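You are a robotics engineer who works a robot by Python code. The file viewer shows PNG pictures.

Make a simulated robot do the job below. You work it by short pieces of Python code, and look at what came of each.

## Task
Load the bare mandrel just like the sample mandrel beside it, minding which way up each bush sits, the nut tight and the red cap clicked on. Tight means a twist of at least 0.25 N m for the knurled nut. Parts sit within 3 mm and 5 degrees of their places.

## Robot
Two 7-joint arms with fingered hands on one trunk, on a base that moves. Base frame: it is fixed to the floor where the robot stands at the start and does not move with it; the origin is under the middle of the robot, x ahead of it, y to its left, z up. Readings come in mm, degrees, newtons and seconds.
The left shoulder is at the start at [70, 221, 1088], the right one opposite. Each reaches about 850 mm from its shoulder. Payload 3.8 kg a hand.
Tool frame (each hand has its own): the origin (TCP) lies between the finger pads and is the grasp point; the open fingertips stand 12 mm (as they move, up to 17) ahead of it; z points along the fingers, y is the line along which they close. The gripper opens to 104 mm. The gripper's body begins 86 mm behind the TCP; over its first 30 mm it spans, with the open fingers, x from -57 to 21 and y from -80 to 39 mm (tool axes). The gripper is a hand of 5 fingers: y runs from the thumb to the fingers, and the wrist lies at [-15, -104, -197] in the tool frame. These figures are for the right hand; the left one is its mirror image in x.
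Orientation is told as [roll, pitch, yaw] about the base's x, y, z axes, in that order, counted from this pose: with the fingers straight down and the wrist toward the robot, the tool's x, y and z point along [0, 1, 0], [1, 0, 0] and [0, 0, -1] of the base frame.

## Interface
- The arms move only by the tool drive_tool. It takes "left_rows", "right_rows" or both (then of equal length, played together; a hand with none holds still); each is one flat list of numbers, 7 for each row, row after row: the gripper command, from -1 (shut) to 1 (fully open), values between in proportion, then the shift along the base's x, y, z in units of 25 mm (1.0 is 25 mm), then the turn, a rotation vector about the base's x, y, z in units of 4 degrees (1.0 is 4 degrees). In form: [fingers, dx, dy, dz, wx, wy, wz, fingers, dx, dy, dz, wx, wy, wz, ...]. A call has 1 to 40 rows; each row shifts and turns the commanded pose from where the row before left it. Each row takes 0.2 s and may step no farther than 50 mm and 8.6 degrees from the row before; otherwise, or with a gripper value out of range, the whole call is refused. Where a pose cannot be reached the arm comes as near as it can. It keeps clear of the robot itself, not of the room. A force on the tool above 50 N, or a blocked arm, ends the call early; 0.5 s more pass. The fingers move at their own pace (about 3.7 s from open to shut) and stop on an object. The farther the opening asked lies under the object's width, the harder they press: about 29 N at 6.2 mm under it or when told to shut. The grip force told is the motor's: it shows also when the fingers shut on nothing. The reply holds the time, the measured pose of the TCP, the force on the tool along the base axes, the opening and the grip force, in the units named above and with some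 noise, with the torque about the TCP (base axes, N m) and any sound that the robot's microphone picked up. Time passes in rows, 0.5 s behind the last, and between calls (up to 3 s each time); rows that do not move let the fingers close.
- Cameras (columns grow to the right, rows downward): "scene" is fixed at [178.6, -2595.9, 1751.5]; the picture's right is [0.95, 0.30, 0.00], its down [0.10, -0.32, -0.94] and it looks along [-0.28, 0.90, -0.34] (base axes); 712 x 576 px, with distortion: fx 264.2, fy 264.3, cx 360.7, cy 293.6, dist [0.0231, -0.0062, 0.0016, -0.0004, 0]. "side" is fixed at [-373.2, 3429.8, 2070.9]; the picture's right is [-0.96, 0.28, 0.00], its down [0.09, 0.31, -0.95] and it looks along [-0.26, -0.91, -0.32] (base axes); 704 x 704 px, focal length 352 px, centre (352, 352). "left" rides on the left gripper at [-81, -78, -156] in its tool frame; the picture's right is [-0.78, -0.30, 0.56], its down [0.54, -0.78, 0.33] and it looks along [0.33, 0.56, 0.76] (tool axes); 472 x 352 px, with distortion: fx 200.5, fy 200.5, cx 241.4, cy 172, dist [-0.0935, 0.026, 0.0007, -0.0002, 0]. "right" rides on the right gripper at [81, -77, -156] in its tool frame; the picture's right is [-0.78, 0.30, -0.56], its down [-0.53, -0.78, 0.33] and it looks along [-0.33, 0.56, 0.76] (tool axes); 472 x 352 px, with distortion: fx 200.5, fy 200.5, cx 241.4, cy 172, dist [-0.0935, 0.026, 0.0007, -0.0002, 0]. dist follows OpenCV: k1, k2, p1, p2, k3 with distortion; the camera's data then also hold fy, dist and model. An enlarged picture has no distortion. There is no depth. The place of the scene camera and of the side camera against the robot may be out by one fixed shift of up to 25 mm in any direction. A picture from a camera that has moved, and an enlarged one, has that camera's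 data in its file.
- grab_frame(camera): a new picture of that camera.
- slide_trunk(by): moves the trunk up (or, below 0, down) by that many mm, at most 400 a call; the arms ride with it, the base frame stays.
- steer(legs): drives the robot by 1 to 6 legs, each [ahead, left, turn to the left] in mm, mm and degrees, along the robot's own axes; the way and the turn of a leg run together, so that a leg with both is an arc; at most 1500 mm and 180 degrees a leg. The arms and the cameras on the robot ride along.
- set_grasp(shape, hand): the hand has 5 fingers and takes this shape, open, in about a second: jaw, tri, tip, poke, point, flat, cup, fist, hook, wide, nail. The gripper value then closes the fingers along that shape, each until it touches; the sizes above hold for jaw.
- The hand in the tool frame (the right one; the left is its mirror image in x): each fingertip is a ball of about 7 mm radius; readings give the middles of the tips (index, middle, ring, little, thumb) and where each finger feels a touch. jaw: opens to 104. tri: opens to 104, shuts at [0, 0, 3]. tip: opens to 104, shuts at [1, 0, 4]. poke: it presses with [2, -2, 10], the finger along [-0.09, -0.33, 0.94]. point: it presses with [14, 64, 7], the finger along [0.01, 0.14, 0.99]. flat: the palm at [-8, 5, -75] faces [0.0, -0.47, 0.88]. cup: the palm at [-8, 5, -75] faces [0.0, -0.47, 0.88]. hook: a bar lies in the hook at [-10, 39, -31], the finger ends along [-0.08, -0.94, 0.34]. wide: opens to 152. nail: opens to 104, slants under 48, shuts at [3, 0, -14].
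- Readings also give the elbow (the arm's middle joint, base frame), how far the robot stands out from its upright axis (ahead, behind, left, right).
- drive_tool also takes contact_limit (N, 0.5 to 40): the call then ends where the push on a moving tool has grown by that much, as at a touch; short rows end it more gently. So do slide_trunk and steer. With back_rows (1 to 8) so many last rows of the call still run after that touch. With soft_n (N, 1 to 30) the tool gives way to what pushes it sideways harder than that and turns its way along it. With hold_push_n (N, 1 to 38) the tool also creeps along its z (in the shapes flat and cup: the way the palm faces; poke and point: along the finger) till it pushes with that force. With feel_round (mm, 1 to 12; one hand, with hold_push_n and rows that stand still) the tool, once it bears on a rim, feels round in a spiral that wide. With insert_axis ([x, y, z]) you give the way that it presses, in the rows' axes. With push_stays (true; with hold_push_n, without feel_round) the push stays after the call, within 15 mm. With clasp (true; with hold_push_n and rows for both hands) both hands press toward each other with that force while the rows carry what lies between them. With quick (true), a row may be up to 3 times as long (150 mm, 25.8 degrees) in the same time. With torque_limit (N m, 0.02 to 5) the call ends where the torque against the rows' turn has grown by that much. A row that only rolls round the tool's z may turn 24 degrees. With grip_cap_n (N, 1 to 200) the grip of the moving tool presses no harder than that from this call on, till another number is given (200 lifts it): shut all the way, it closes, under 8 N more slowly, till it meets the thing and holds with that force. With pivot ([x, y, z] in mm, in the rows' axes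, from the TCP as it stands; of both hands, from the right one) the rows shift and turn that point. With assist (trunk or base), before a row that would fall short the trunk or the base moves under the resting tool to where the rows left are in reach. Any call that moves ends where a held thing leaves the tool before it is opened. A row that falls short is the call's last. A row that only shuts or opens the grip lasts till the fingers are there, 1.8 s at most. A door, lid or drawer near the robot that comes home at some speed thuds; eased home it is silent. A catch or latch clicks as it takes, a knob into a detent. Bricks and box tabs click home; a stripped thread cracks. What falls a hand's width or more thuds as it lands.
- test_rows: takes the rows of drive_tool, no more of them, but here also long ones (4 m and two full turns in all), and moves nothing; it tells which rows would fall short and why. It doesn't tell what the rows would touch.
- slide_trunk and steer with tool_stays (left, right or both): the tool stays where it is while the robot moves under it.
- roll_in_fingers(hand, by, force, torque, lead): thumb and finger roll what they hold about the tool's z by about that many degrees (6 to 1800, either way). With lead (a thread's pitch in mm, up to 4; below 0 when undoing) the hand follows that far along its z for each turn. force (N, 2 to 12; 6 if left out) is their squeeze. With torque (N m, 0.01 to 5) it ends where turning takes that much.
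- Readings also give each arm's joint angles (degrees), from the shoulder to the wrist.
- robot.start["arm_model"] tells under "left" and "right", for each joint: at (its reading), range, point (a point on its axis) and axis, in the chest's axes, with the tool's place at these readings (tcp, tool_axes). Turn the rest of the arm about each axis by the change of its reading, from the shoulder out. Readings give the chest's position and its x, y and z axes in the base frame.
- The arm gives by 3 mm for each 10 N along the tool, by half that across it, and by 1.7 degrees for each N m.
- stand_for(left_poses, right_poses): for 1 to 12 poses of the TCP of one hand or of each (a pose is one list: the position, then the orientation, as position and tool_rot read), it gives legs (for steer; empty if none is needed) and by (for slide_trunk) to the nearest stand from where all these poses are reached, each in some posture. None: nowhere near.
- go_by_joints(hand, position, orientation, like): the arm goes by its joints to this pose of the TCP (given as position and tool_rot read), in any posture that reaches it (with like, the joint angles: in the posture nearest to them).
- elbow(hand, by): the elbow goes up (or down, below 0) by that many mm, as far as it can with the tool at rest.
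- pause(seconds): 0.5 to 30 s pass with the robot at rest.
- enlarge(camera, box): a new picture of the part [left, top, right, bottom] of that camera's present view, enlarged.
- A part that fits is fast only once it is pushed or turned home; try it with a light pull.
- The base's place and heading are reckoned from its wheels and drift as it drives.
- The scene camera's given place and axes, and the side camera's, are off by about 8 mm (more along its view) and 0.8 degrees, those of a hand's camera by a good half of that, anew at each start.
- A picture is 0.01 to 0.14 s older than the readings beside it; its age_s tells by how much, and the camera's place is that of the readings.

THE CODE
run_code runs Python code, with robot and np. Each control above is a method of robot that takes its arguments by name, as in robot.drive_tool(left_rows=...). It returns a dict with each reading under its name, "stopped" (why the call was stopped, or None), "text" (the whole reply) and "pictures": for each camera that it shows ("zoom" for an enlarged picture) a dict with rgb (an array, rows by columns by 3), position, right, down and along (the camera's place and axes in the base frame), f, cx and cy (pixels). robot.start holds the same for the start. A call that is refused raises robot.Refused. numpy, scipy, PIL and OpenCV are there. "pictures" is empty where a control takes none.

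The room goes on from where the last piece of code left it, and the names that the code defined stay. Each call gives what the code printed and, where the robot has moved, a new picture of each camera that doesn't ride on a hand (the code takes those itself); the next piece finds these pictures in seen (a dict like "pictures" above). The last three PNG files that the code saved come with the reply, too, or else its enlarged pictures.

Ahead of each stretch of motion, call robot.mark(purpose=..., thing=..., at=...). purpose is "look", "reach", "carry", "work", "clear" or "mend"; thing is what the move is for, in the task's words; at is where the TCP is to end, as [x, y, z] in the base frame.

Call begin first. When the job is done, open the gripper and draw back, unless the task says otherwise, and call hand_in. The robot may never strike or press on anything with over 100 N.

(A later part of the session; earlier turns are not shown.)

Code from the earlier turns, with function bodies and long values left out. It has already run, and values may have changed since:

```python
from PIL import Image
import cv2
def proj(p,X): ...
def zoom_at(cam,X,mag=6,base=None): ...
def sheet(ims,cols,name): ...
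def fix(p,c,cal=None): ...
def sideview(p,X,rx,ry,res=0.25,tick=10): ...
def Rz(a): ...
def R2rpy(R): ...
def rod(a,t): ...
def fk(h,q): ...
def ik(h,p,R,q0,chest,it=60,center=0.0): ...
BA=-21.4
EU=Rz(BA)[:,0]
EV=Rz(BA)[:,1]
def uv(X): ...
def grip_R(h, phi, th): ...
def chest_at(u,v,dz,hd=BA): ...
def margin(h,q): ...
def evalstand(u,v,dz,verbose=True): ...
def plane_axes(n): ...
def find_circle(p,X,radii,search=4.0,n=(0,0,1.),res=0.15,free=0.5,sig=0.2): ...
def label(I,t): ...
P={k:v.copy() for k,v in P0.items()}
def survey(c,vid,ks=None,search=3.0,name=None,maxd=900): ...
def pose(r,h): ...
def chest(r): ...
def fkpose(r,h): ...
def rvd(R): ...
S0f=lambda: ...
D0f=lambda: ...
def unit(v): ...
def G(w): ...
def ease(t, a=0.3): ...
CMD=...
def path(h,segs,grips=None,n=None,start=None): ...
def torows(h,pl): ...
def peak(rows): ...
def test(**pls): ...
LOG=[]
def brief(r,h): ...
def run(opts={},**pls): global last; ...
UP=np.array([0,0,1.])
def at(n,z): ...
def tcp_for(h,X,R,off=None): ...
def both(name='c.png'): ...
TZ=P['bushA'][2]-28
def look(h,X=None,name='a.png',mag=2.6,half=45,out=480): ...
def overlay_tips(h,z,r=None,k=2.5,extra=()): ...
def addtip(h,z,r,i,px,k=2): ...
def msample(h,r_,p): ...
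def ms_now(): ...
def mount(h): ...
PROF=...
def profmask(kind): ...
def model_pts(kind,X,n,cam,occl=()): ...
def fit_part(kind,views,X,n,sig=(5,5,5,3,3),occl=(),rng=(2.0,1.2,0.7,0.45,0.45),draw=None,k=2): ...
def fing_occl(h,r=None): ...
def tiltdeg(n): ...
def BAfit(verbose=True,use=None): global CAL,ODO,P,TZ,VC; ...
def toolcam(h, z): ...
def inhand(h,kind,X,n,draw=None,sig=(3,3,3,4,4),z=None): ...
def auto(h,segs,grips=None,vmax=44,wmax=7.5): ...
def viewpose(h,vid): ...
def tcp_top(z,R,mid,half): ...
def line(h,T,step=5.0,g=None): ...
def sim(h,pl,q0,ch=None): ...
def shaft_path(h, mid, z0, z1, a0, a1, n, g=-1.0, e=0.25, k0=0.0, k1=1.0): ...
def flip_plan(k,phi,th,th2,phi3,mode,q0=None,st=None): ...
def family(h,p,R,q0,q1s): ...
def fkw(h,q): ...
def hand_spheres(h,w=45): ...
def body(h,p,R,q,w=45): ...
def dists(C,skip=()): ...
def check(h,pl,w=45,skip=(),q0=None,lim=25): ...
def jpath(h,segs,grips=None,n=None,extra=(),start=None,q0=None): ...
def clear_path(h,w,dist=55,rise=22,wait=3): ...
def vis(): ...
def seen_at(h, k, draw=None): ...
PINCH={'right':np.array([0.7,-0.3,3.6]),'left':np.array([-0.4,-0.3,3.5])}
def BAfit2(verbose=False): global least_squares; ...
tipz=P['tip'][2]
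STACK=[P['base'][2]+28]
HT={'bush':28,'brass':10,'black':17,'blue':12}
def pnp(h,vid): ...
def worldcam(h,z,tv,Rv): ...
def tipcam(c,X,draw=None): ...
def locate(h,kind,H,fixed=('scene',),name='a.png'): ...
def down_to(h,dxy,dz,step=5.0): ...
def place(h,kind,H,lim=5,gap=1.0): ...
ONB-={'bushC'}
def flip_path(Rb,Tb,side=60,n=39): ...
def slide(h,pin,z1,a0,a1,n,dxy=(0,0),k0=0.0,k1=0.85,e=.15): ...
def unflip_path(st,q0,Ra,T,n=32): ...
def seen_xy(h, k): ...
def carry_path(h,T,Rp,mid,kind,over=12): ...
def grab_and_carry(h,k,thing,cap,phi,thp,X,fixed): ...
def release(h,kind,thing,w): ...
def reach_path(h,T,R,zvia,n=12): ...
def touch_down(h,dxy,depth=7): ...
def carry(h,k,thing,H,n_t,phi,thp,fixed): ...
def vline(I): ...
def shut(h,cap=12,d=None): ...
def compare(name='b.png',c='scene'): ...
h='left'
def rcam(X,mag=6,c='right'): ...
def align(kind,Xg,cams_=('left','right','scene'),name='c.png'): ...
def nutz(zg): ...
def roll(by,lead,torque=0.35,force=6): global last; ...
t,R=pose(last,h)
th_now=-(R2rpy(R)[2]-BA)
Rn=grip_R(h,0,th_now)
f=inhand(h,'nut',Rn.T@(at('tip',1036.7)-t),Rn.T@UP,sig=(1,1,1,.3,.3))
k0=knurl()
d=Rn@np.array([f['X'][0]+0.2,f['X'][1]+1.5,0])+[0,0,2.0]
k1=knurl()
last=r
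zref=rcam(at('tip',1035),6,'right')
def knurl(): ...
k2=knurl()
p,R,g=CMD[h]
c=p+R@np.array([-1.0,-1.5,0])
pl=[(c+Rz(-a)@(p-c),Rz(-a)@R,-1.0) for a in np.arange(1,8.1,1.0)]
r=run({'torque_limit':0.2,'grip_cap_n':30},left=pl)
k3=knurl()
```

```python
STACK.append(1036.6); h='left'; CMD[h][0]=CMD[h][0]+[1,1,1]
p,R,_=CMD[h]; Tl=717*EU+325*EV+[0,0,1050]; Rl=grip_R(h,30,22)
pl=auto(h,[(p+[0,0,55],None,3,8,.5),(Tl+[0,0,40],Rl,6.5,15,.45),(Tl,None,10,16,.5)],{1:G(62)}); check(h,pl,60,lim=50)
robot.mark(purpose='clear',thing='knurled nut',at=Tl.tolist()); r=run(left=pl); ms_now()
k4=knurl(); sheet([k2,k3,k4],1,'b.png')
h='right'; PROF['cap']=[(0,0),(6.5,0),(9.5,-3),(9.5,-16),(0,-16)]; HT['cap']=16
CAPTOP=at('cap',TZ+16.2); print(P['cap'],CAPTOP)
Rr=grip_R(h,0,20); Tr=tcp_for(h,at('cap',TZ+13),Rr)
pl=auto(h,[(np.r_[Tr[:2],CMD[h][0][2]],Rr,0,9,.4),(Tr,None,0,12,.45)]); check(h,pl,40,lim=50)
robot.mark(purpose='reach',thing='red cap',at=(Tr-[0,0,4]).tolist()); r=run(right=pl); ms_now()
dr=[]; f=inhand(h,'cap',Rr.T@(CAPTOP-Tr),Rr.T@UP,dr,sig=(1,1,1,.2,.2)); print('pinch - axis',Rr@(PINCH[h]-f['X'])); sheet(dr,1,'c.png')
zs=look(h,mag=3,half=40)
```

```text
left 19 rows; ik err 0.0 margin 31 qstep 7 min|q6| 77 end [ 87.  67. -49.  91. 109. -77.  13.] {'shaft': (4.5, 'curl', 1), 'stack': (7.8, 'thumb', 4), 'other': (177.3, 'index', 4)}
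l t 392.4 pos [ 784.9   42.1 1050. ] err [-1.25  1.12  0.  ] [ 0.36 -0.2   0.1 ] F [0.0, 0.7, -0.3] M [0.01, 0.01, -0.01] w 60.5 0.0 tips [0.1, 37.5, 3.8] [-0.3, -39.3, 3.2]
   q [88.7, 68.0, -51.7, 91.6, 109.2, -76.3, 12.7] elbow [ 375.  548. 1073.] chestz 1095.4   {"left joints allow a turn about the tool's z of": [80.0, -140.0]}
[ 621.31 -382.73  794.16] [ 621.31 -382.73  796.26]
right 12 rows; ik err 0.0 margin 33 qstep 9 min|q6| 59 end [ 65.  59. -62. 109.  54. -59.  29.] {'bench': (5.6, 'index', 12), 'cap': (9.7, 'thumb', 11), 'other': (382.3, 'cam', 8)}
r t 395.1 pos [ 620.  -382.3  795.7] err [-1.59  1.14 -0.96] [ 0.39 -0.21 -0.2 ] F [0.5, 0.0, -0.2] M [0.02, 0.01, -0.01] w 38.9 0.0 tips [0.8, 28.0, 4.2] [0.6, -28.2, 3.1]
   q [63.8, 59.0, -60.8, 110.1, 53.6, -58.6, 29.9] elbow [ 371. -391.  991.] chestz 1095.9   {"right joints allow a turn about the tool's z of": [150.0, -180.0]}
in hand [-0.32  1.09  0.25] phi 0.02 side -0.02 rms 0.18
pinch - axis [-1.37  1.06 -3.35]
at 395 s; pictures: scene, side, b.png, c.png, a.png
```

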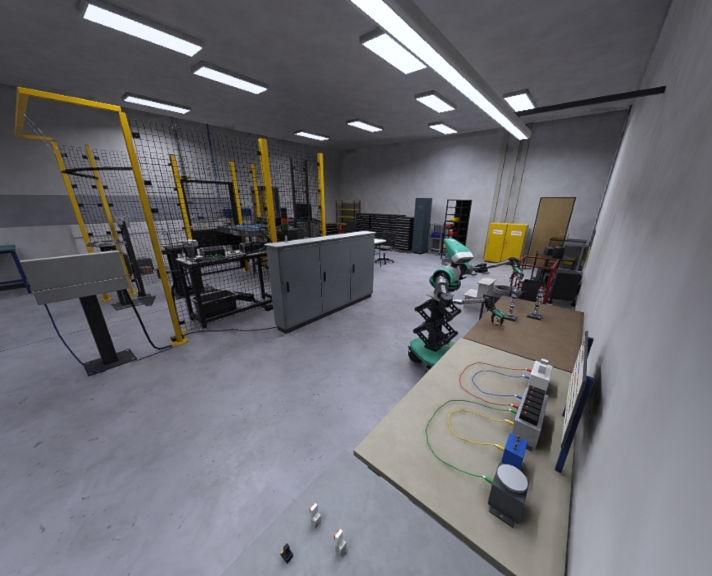

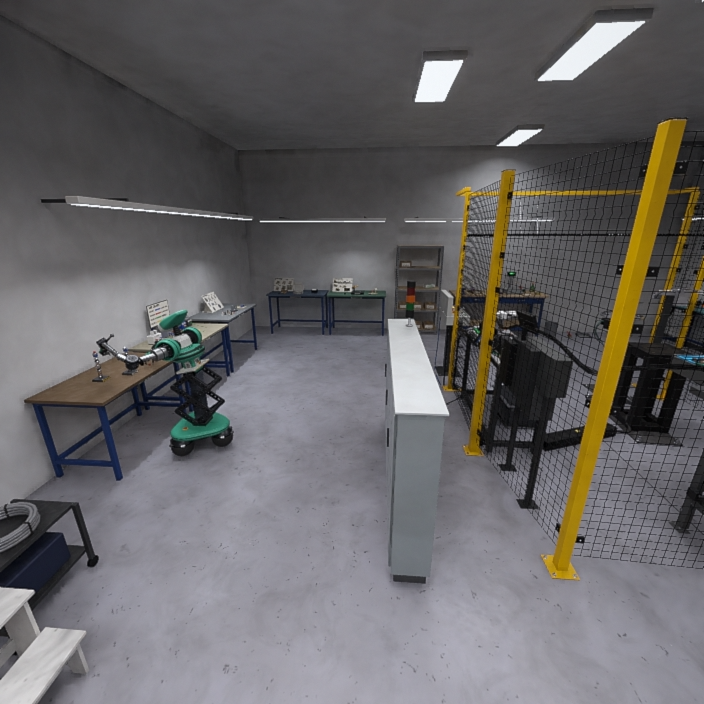

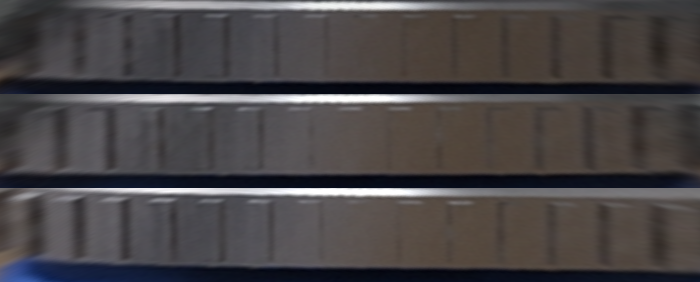

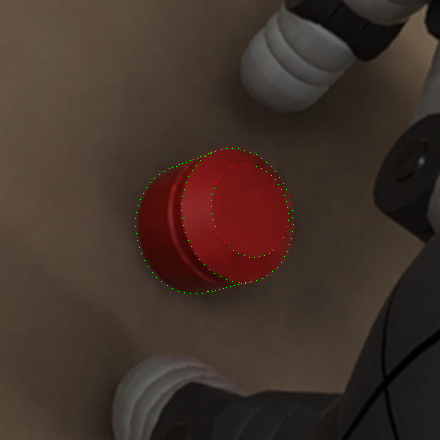

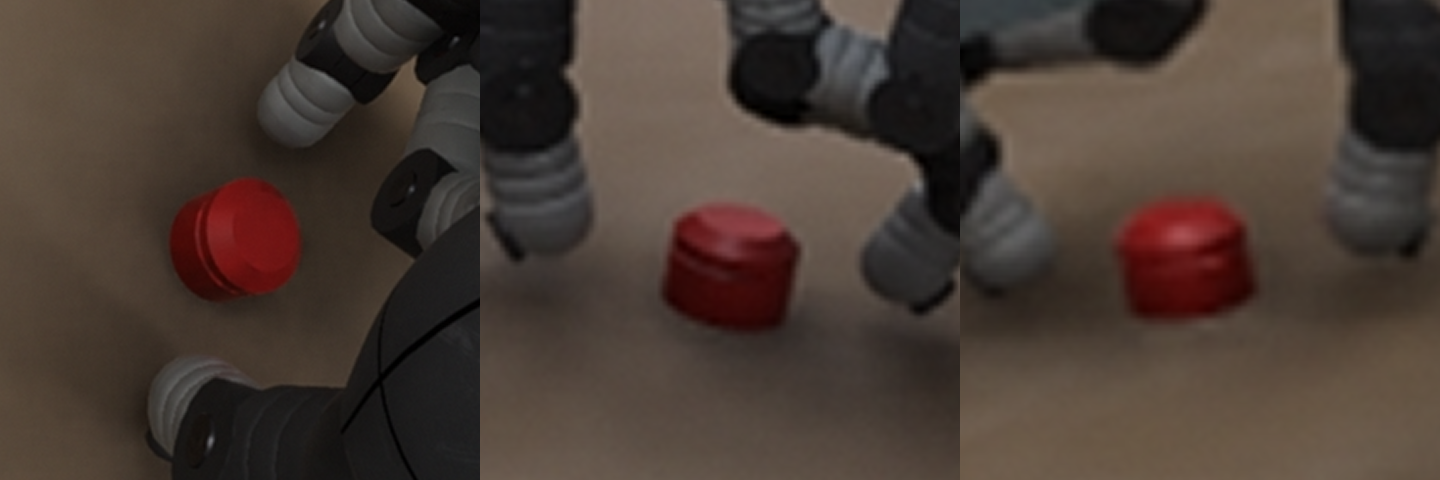

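```python
p,R,g=CMD[h]; d=np.array([1.3,-1.0,-2.8])
r=run({'grip_cap_n':14},right=[(p+d,R,g),(p+d,R,g),(p+d,R,-1.0)]); ms_now(); n_t=Rr.T@UP
CMD[h][0]=CMD[h][0]+[-1.2,0.9,-0.5]
H=inhand(h,'cap',np.array([0.6,-0.8,-2.6]),n_t,sig=(1,1,1,2,2)); Hc=H
assert r['right_grip_force']>3 and np.degrees(np.arccos(H['n']@n_t))<4 and r['right_gripper_width']>8
ONB.discard('cap'); Rp=grip_R(h,0,20); mid=H['X']-8*n_t
pl=carry_path(h,at('tip',tipz+8+7)-Rp@mid,Rp,mid,'cap'); Q=check(h,pl,20,lim=50)
robot.mark(purpose='carry',thing='red cap onto the tip of the mandrel',at=(pl[-1][0]-[0,0,12]).tolist())
r=run(right=pl); ms_now()
H=locate(h,'cap',dict(X=Hc['X'],n=n_t),fixed=())
align('cap',None,('left','right','scene','side'))
```

```text
r t 397.3 pos [ 621.5 -383.8  794.1] err [-1.39  0.64  0.24] [ 0.39 -0.21 -0.2 ] F [0.0, -0.1, -0.1] M [0.0, 0.02, 0.01] w 14.1 14.2 tips [0.5, 12.2, 3.8] [0.1, -16.3, 3.8]
   q [63.7, 58.7, -60.8, 109.6, 53.4, -58.3, 29.7] elbow [ 369. -390.  993.] chestz 1095.9   {'left_mean force': [0.09, -0.12, 0.06], 'right_mean force': [-0.01, -0.04, 0.16], 'right_touch': [[0.5, 7.8, 3.6], None, None, None, [0.9, -10.8, 1.6]], "right joints allow a turn about the tool's z of": [150.0, -180.0]}
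in hand [ 0.19 -1.36 -2.59] phi 1.37 side -0.54 rms 0.11
side start 1.0 nearest to shaft while low 71
right 18 rows; ik err 0.1 margin 22 qstep 6 min|q6| 59 end [103.  13. -60.  78.  60. -91.  36.] {'bench': (3.8, 'index', 1), 'shaft': (11.7, 'thumb', 18), 'stack': (25.3, 'index', 18), 'other': (171.8, 'cam', 17)}
r t 401.0 pos [ 750.  -194.3 1073.3] err [-0.47  0.05  0.42] [ 0.29 -0.31 -0.2 ] F [-0.7, 0.8, -0.8] M [-0.01, 0.01, 0.01] w 14.1 13.8 tips [0.5, 12.2, 3.8] [0.1, -16.3, 3.8]
   q [102.7, 12.8, -59.2, 78.3, 59.4, -91.1, 36.4] elbow [ 521. -197. 1105.] chestz 1096.8   {'right_touch': [[0.6, 7.9, 3.5], None, None, None, [1.1, -10.4, 1.9]], "right joints allow a turn about the tool's z of": [90.0, -80.0]}
tool by vision - cmd [ 0.28 -0.03  0.3 ] [ 0.23 -0.25 -0.26] 6
centre - tip [ 0.58 -0.25 15.23] tilt [-0.81  0.85] rms 0.08 in tool [ 0.13 -1.1  -2.52]
at 401 s; pictures: scene, side, a.png, c.png
```

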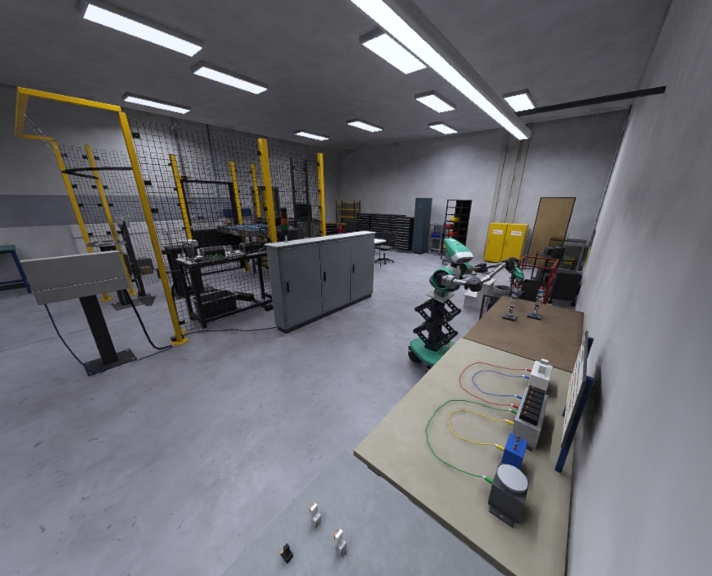

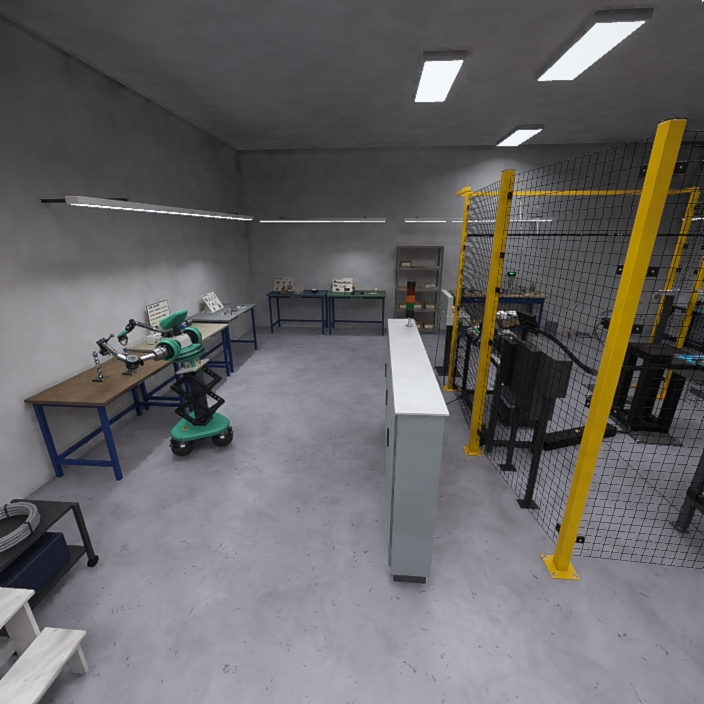

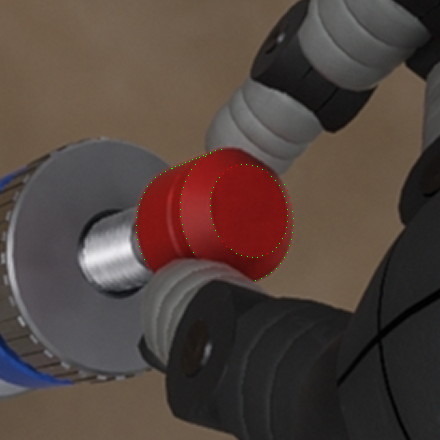

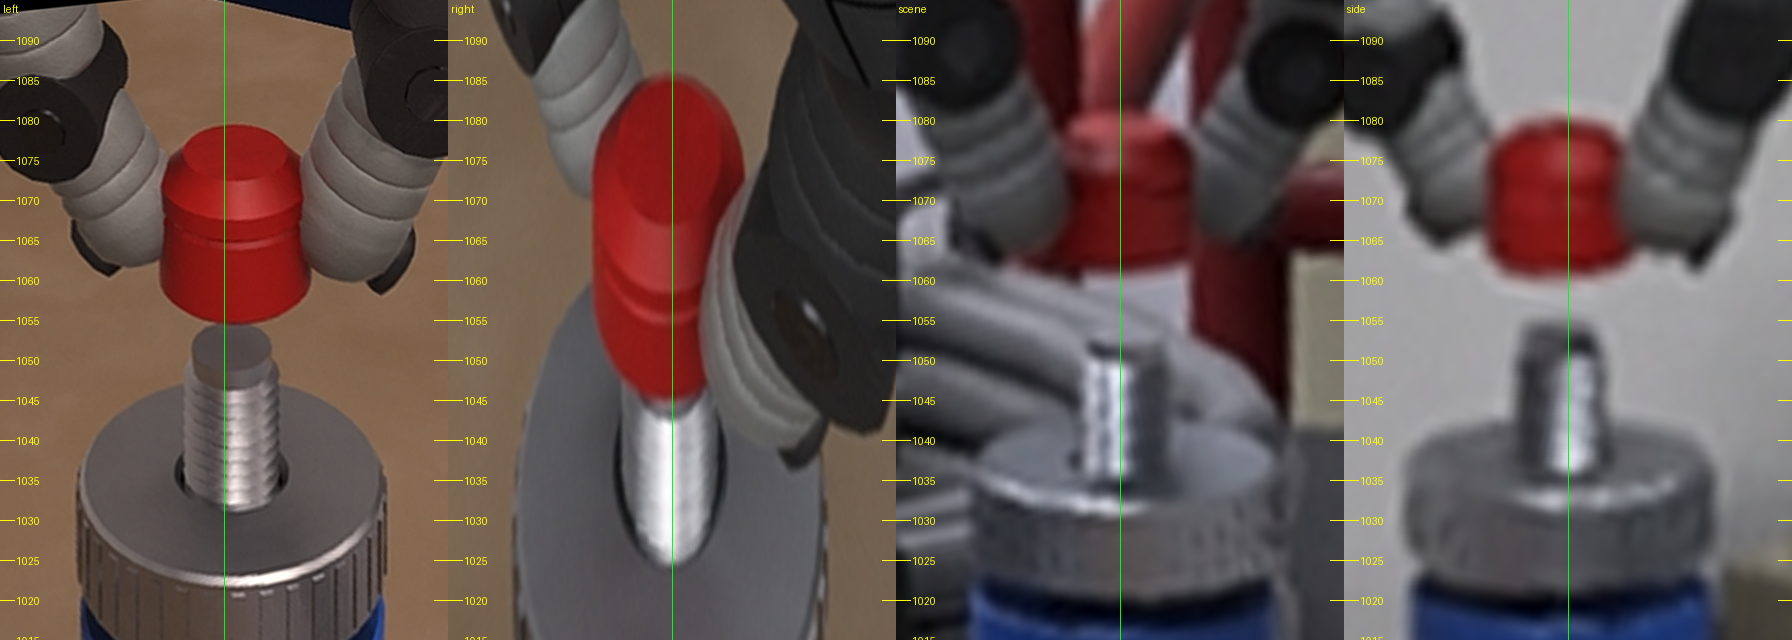

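```python
p,R,g=CMD[h]; zc0=p[2]; d=np.array([0.05,-0.1,0])
pl=[(p+d+[0,0,-z],R,g) for z in [2,4.5,6.5,8,9.2,10.4,11.6,12.8,14,15,16,17,18,19]]
r=run({'contact_limit':4,'grip_cap_n':22},right=pl)
if r['stopped']: CMD[h][0]=np.r_[CMD[h][0][:2],r['right_position'][2]-0.4]
align('cap',None,('left','right','side'))
```

```text
r t 404.0 pos [ 750.8 -196.3 1054.9] err [ 0.28 -1.85  1.02] [ 0.39 -0.31 -0.2 ] F [-0.6, -0.2, 2.6] M [0.01, 0.01, 0.0] w 11.7 22.6 tips [0.5, 12.2, 3.8] [-0.1, -15.1, 3.1]
   q [101.6, 14.3, -61.1, 80.1, 59.5, -89.2, 37.5] elbow [ 521. -206. 1104.] chestz 1096.5   {'right_touch': [[0.1, 9.6, 2.9], None, None, None, [1.4, -10.1, 1.9]], "right joints allow a turn about the tool's z of": [90.0, -80.0]}
at 404 s; pictures: scene, side, c.png
```

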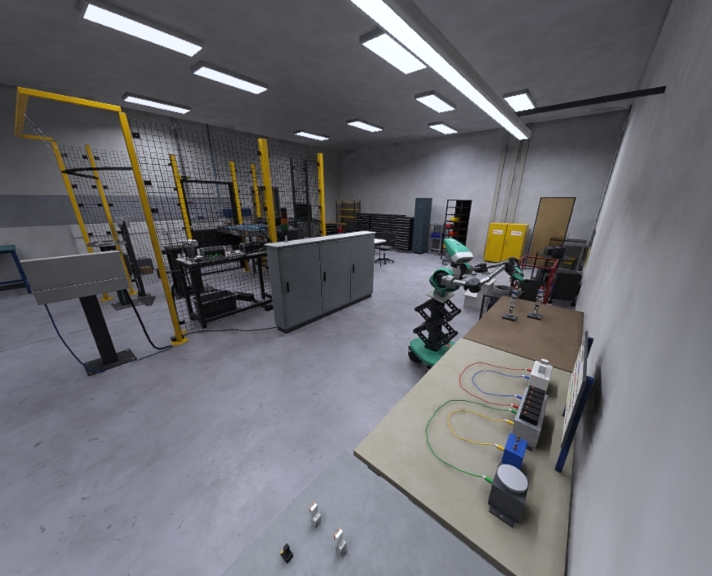

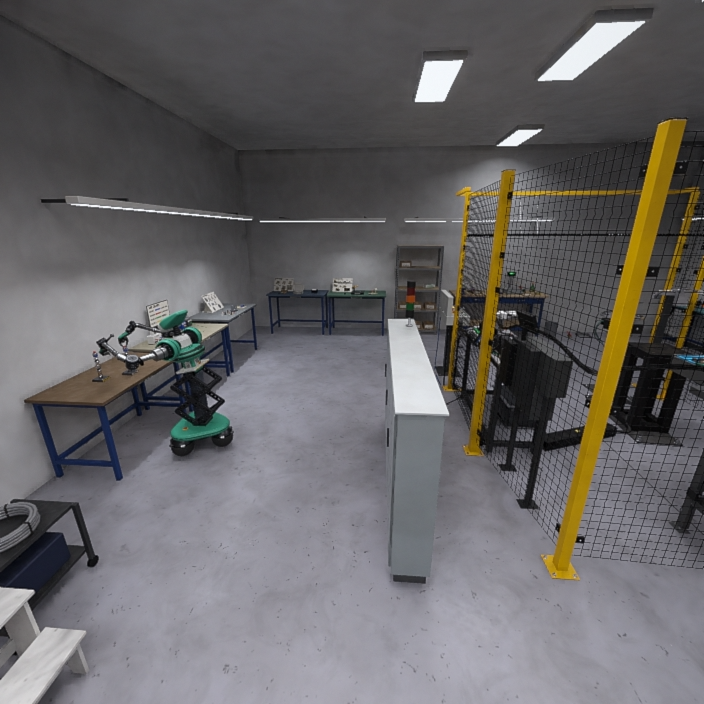

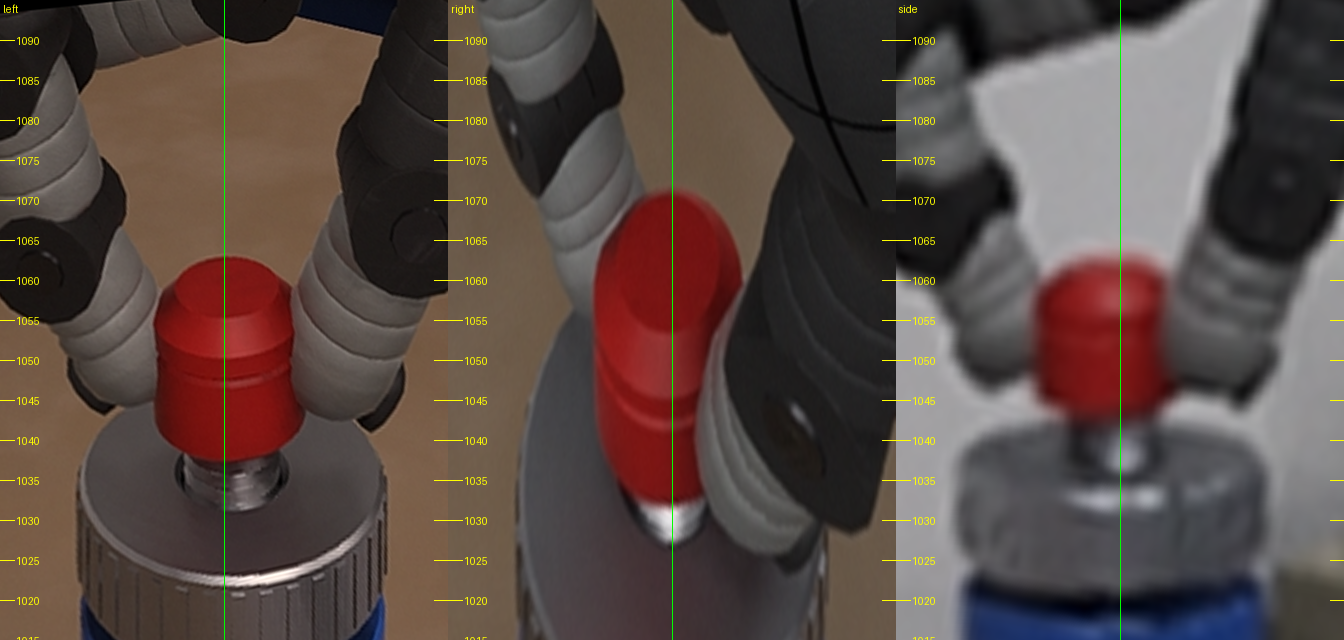

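```python
p,R,g=CMD[h]
pl=[(p+[0,0,-z],R,g) for z in np.arange(0.8,6.5,0.8)]
r=run({'contact_limit':18},right=pl); print([l for l in r['text'].split('\n') if not l.startswith(('left_','right_','chest'))])
if r['stopped']: CMD[h][0]=np.r_[CMD[h][0][:2],r['right_position'][2]-0.4]
align('cap',None,('left','right','side'))
```

```text
r t 405.8 pos [ 750.9 -194.6 1053.1] err [ 0.38 -0.15  5.62] [ 0.38 -0.61 -0.3 ] F [-0.1, -0.3, 8.1] M [0.0, -0.08, 0.02] w 11.7 21.9 tips [0.5, 12.2, 3.8] [0.0, -13.5, 2.6]
   q [101.2, 14.5, -61.1, 80.7, 59.2, -89.0, 37.8] elbow [ 519. -205. 1098.] chestz 1096.4   {'right_touch': [[0.1, 9.5, 3.4], None, None, None, [-0.2, -9.4, 2.0]], "right joints allow a turn about the tool's z of": [90.0, -80.0], 'heard': 'snap'}
['clock: 405.8', "right joints allow a turn about the tool's z of: [90.0, -80.0]", 'trunk travel left (down, up): [-172.0, 284.0]', 'robot x, y, heading: [180.4, 5.4, -22.7]', 'stands out: [653.0, 359.0, 552.0, 346.0]', 'heard: snap']
at 406 s; pictures: scene, side, c.png
```

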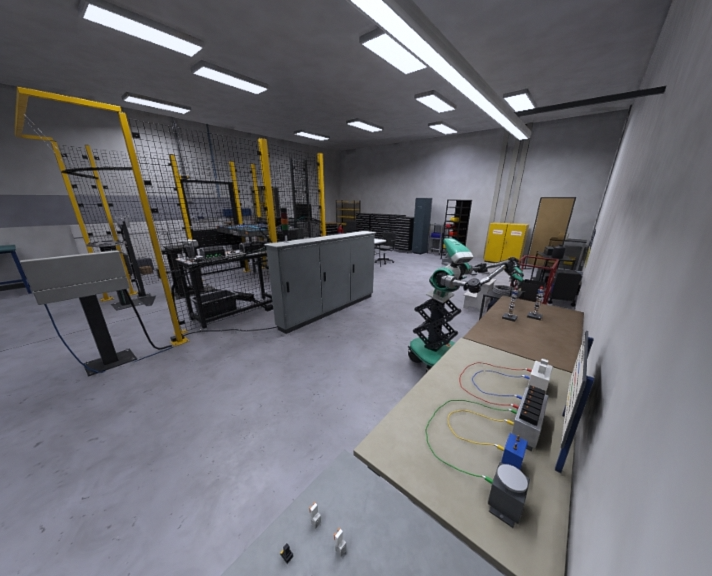

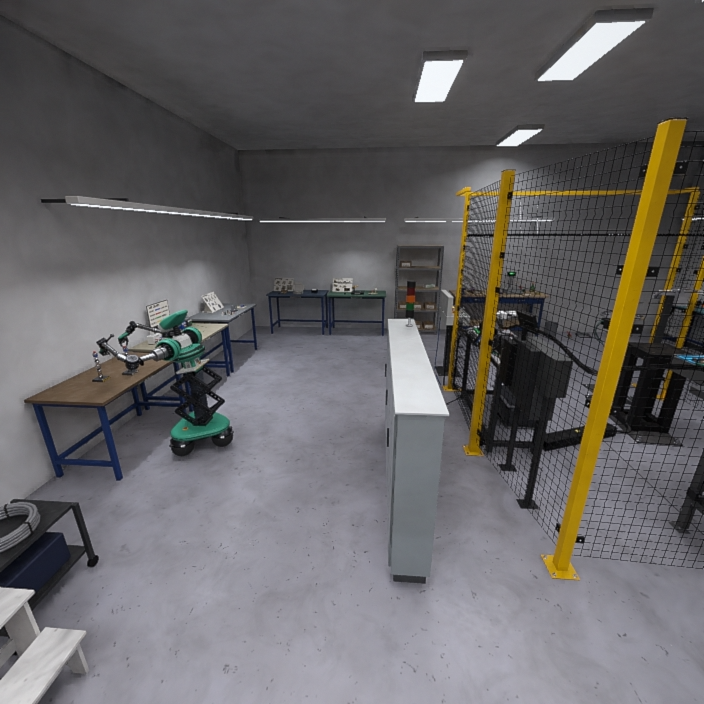

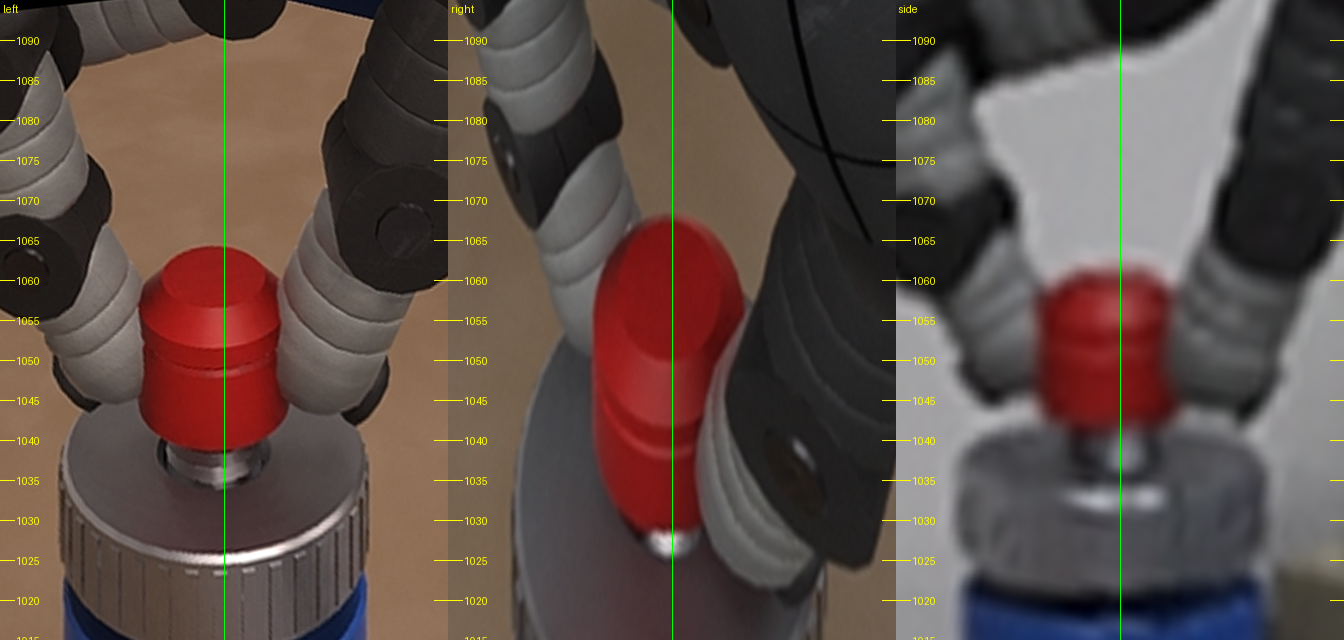

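```python
robot.mark(purpose='work',thing='red cap: light pull to check that it holds',at=(CMD[h][0]+[0,0,6.3]).tolist())
p,R,g=CMD[h]
pl=[(p+[0,0,z],R,g) for z in [2,4,5.3,6.3,6.3,6.3]]
r=run(right=pl); align('cap',None,('left','right','side'))
```

```text
r t 407.1 pos [ 749.8 -194.9 1055.5] err [-0.72 -0.45  1.72] [ 0.19 -0.31 -0.3 ] F [-0.5, -0.4, -0.1] M [0.01, -0.05, 0.0] w 11.7 21.7 tips [0.5, 12.2, 3.8] [-0.5, -15.1, 3.0]
   q [101.4, 14.3, -61.0, 80.3, 59.4, -89.3, 37.6] elbow [ 519. -204. 1099.] chestz 1096.3   {'left_mean force': [-0.14, -0.35, -0.29], 'right_mean force': [-0.84, -0.19, -0.82], 'right_touch': [[0.1, 8.3, 3.0], None, None, None, [-0.2, -10.8, 1.8]], "right joints allow a turn about the tool's z of": [90.0, -80.0]}
at 407 s; pictures: scene, side, c.png
```

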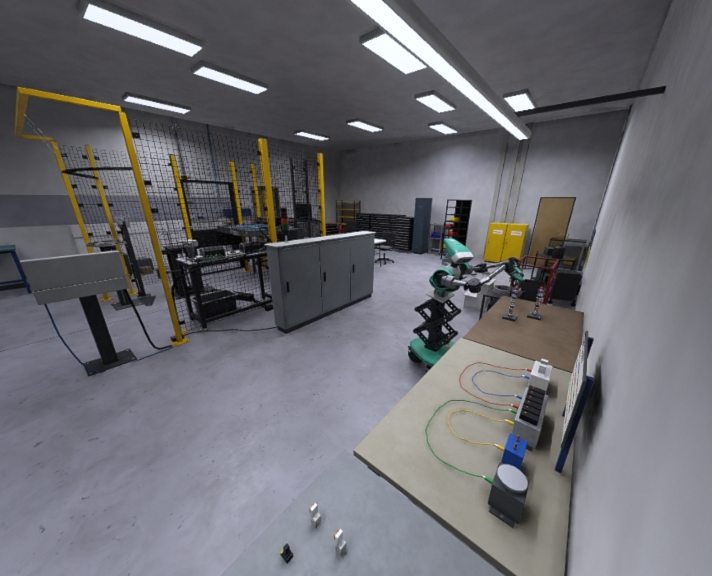

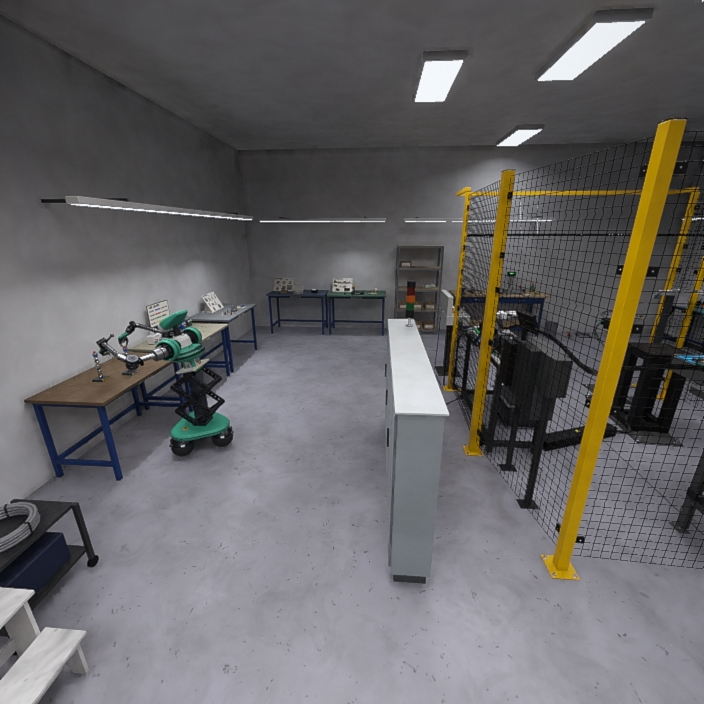

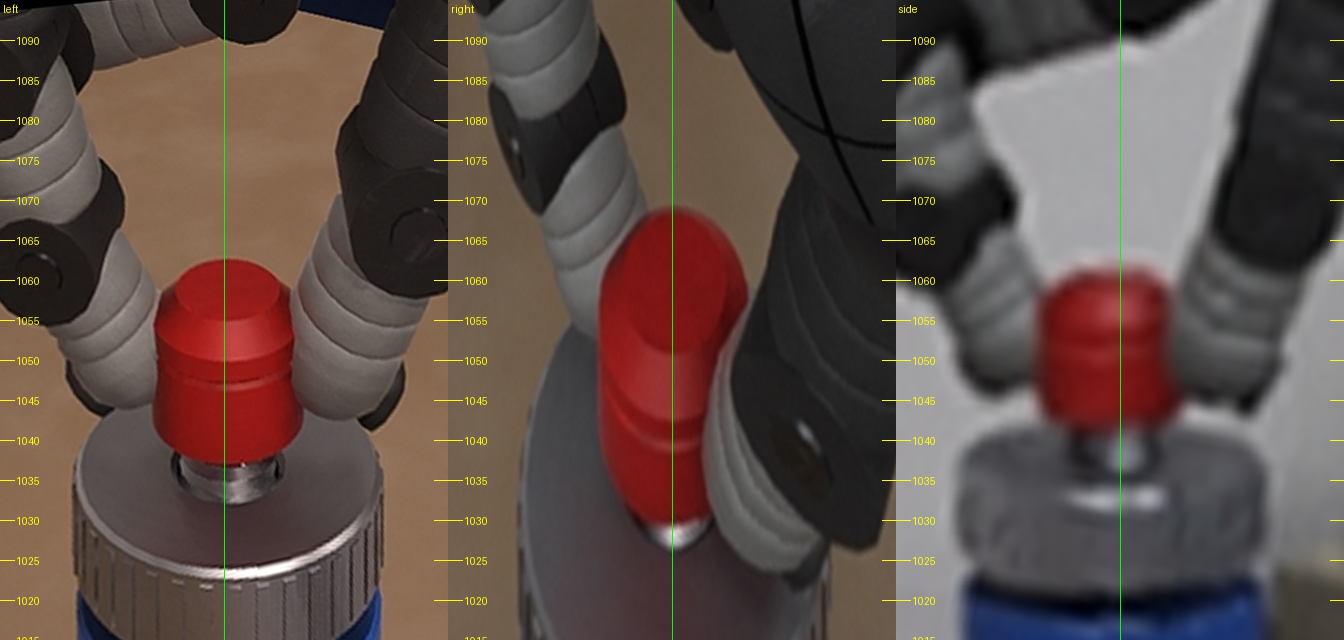

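```python
p,R,_=CMD[h]; Tr=680*EU-110*EV+[0,0,1105]; Rr=grip_R(h,25,20)
pl=auto(h,[(np.r_[p[:2],1105],None,3,8,.5),(Tr,Rr,6.5,15,.45)],{1:1.0}); check(h,pl,60,lim=50)
robot.mark(purpose='clear',thing='red cap',at=Tr.tolist()); r=run(right=pl)
sheet(compare()+compare(c='side'),4,'a.png'); both('b.png')
ims=[]
for c in('left','right'):
    for k in('tip','scap'):
        b=fix(robot.grab_frame(camera=c)['pictures'][c],c); z=zoom_at(c,at(k,1030),3.5,b)
        if z is not None: ims.append(label(sideview(fix(z,c),P[k],(-28,28),(990,1075),0.16,5),c+' '+k))
sheet(ims,len(ims),'c.png'); print([ (l['clock'],l['heard']) for l in LOG if 'heard' in l])
```

```text
right 17 rows; ik err 0.1 margin 21 qstep 8 min|q6| 89 end [ 83.  51. -32. 102.  90. -91.  33.] {'shaft': (20.6, 'thumb', 4), 'stack': (13.6, 'thumb', 3), 'other': (172.0, 'cam', 5)}
r t 413.2 pos [ 593.  -352.4 1105.1] err [ 0.02 -1.87  0.1 ] [ 0.1 -0.1 -0.4] F [0.0, -0.4, 0.8] M [-0.01, -0.01, -0.02] w 96.8 0.1 tips [-0.1, 57.0, 3.2] [0.1, -58.8, 2.1]
   q [82.9, 51.1, -31.1, 102.3, 90.0, -91.3, 32.8] elbow [ 420. -374. 1051.] chestz 1096.9   {"right joints allow a turn about the tool's z of": [130.0, -100.0]}
[(405.8, 'snap')]
at 415 s; pictures: scene, side, a.png, b.png, c.png
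```

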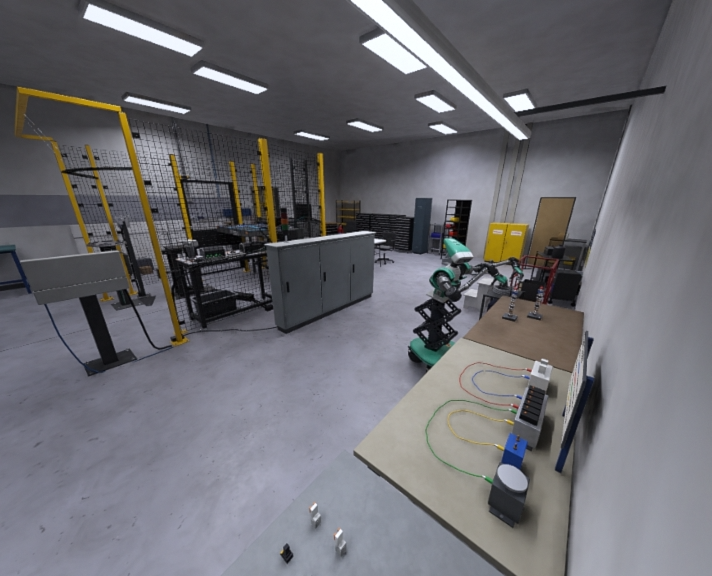

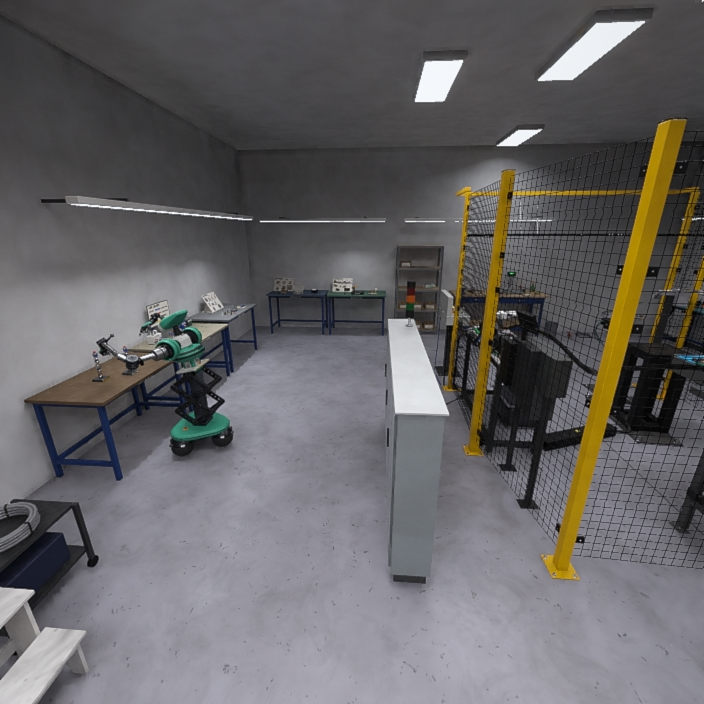

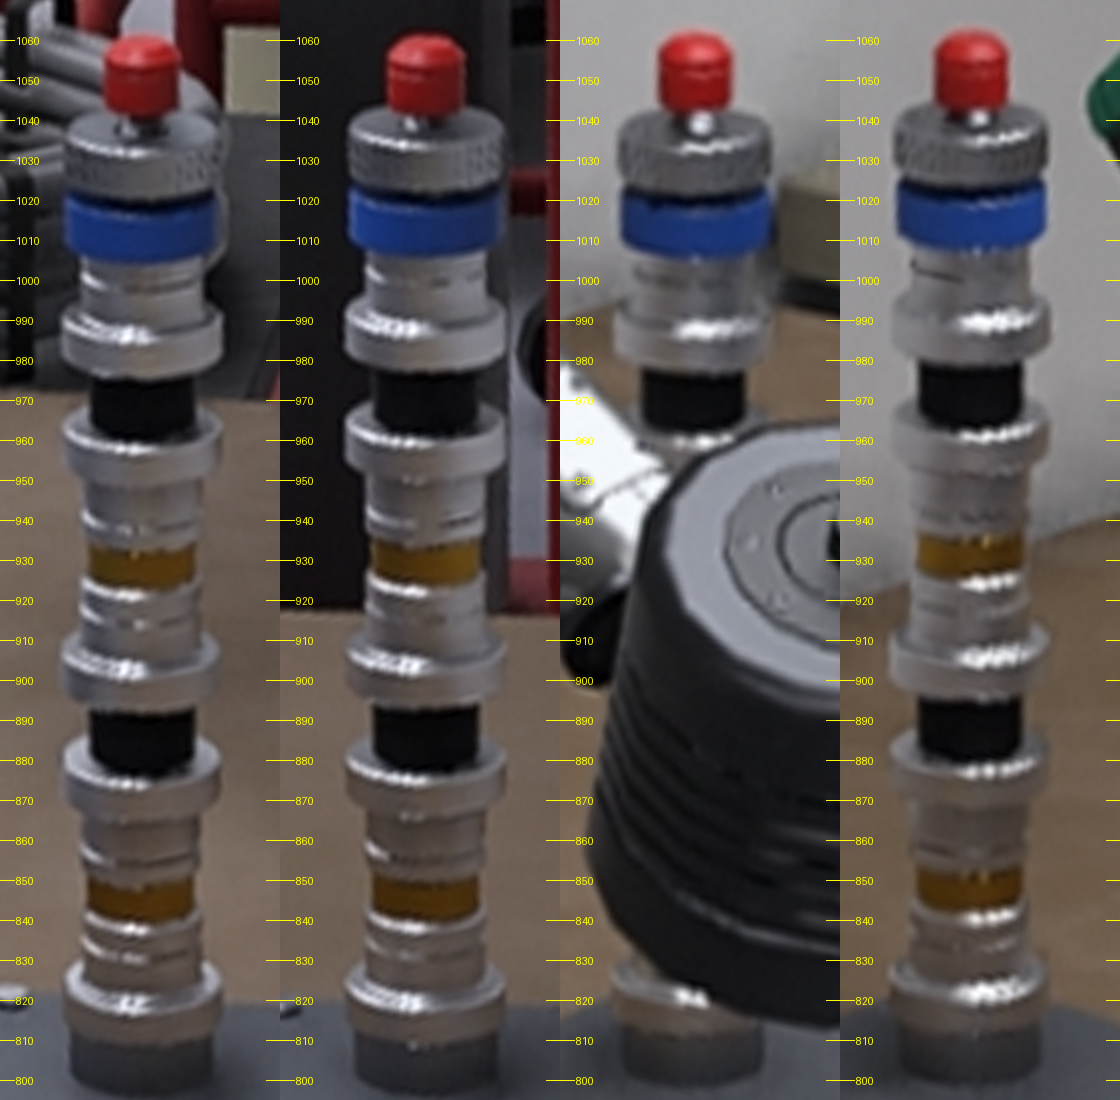

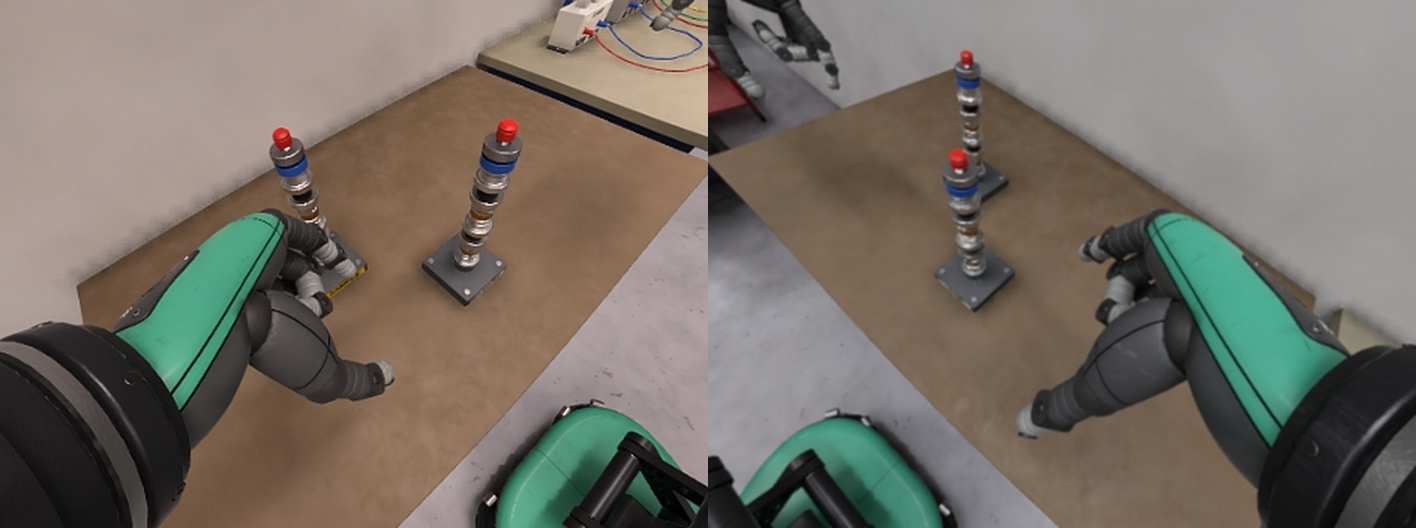

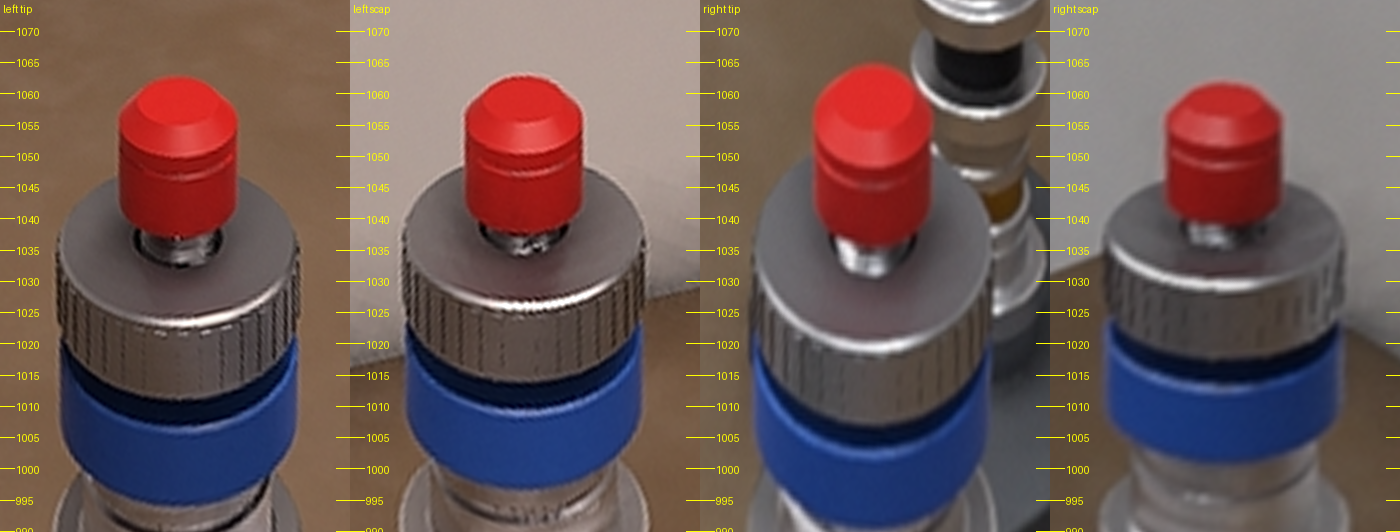

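Request:
hand_in()

```text
Handed in.
```

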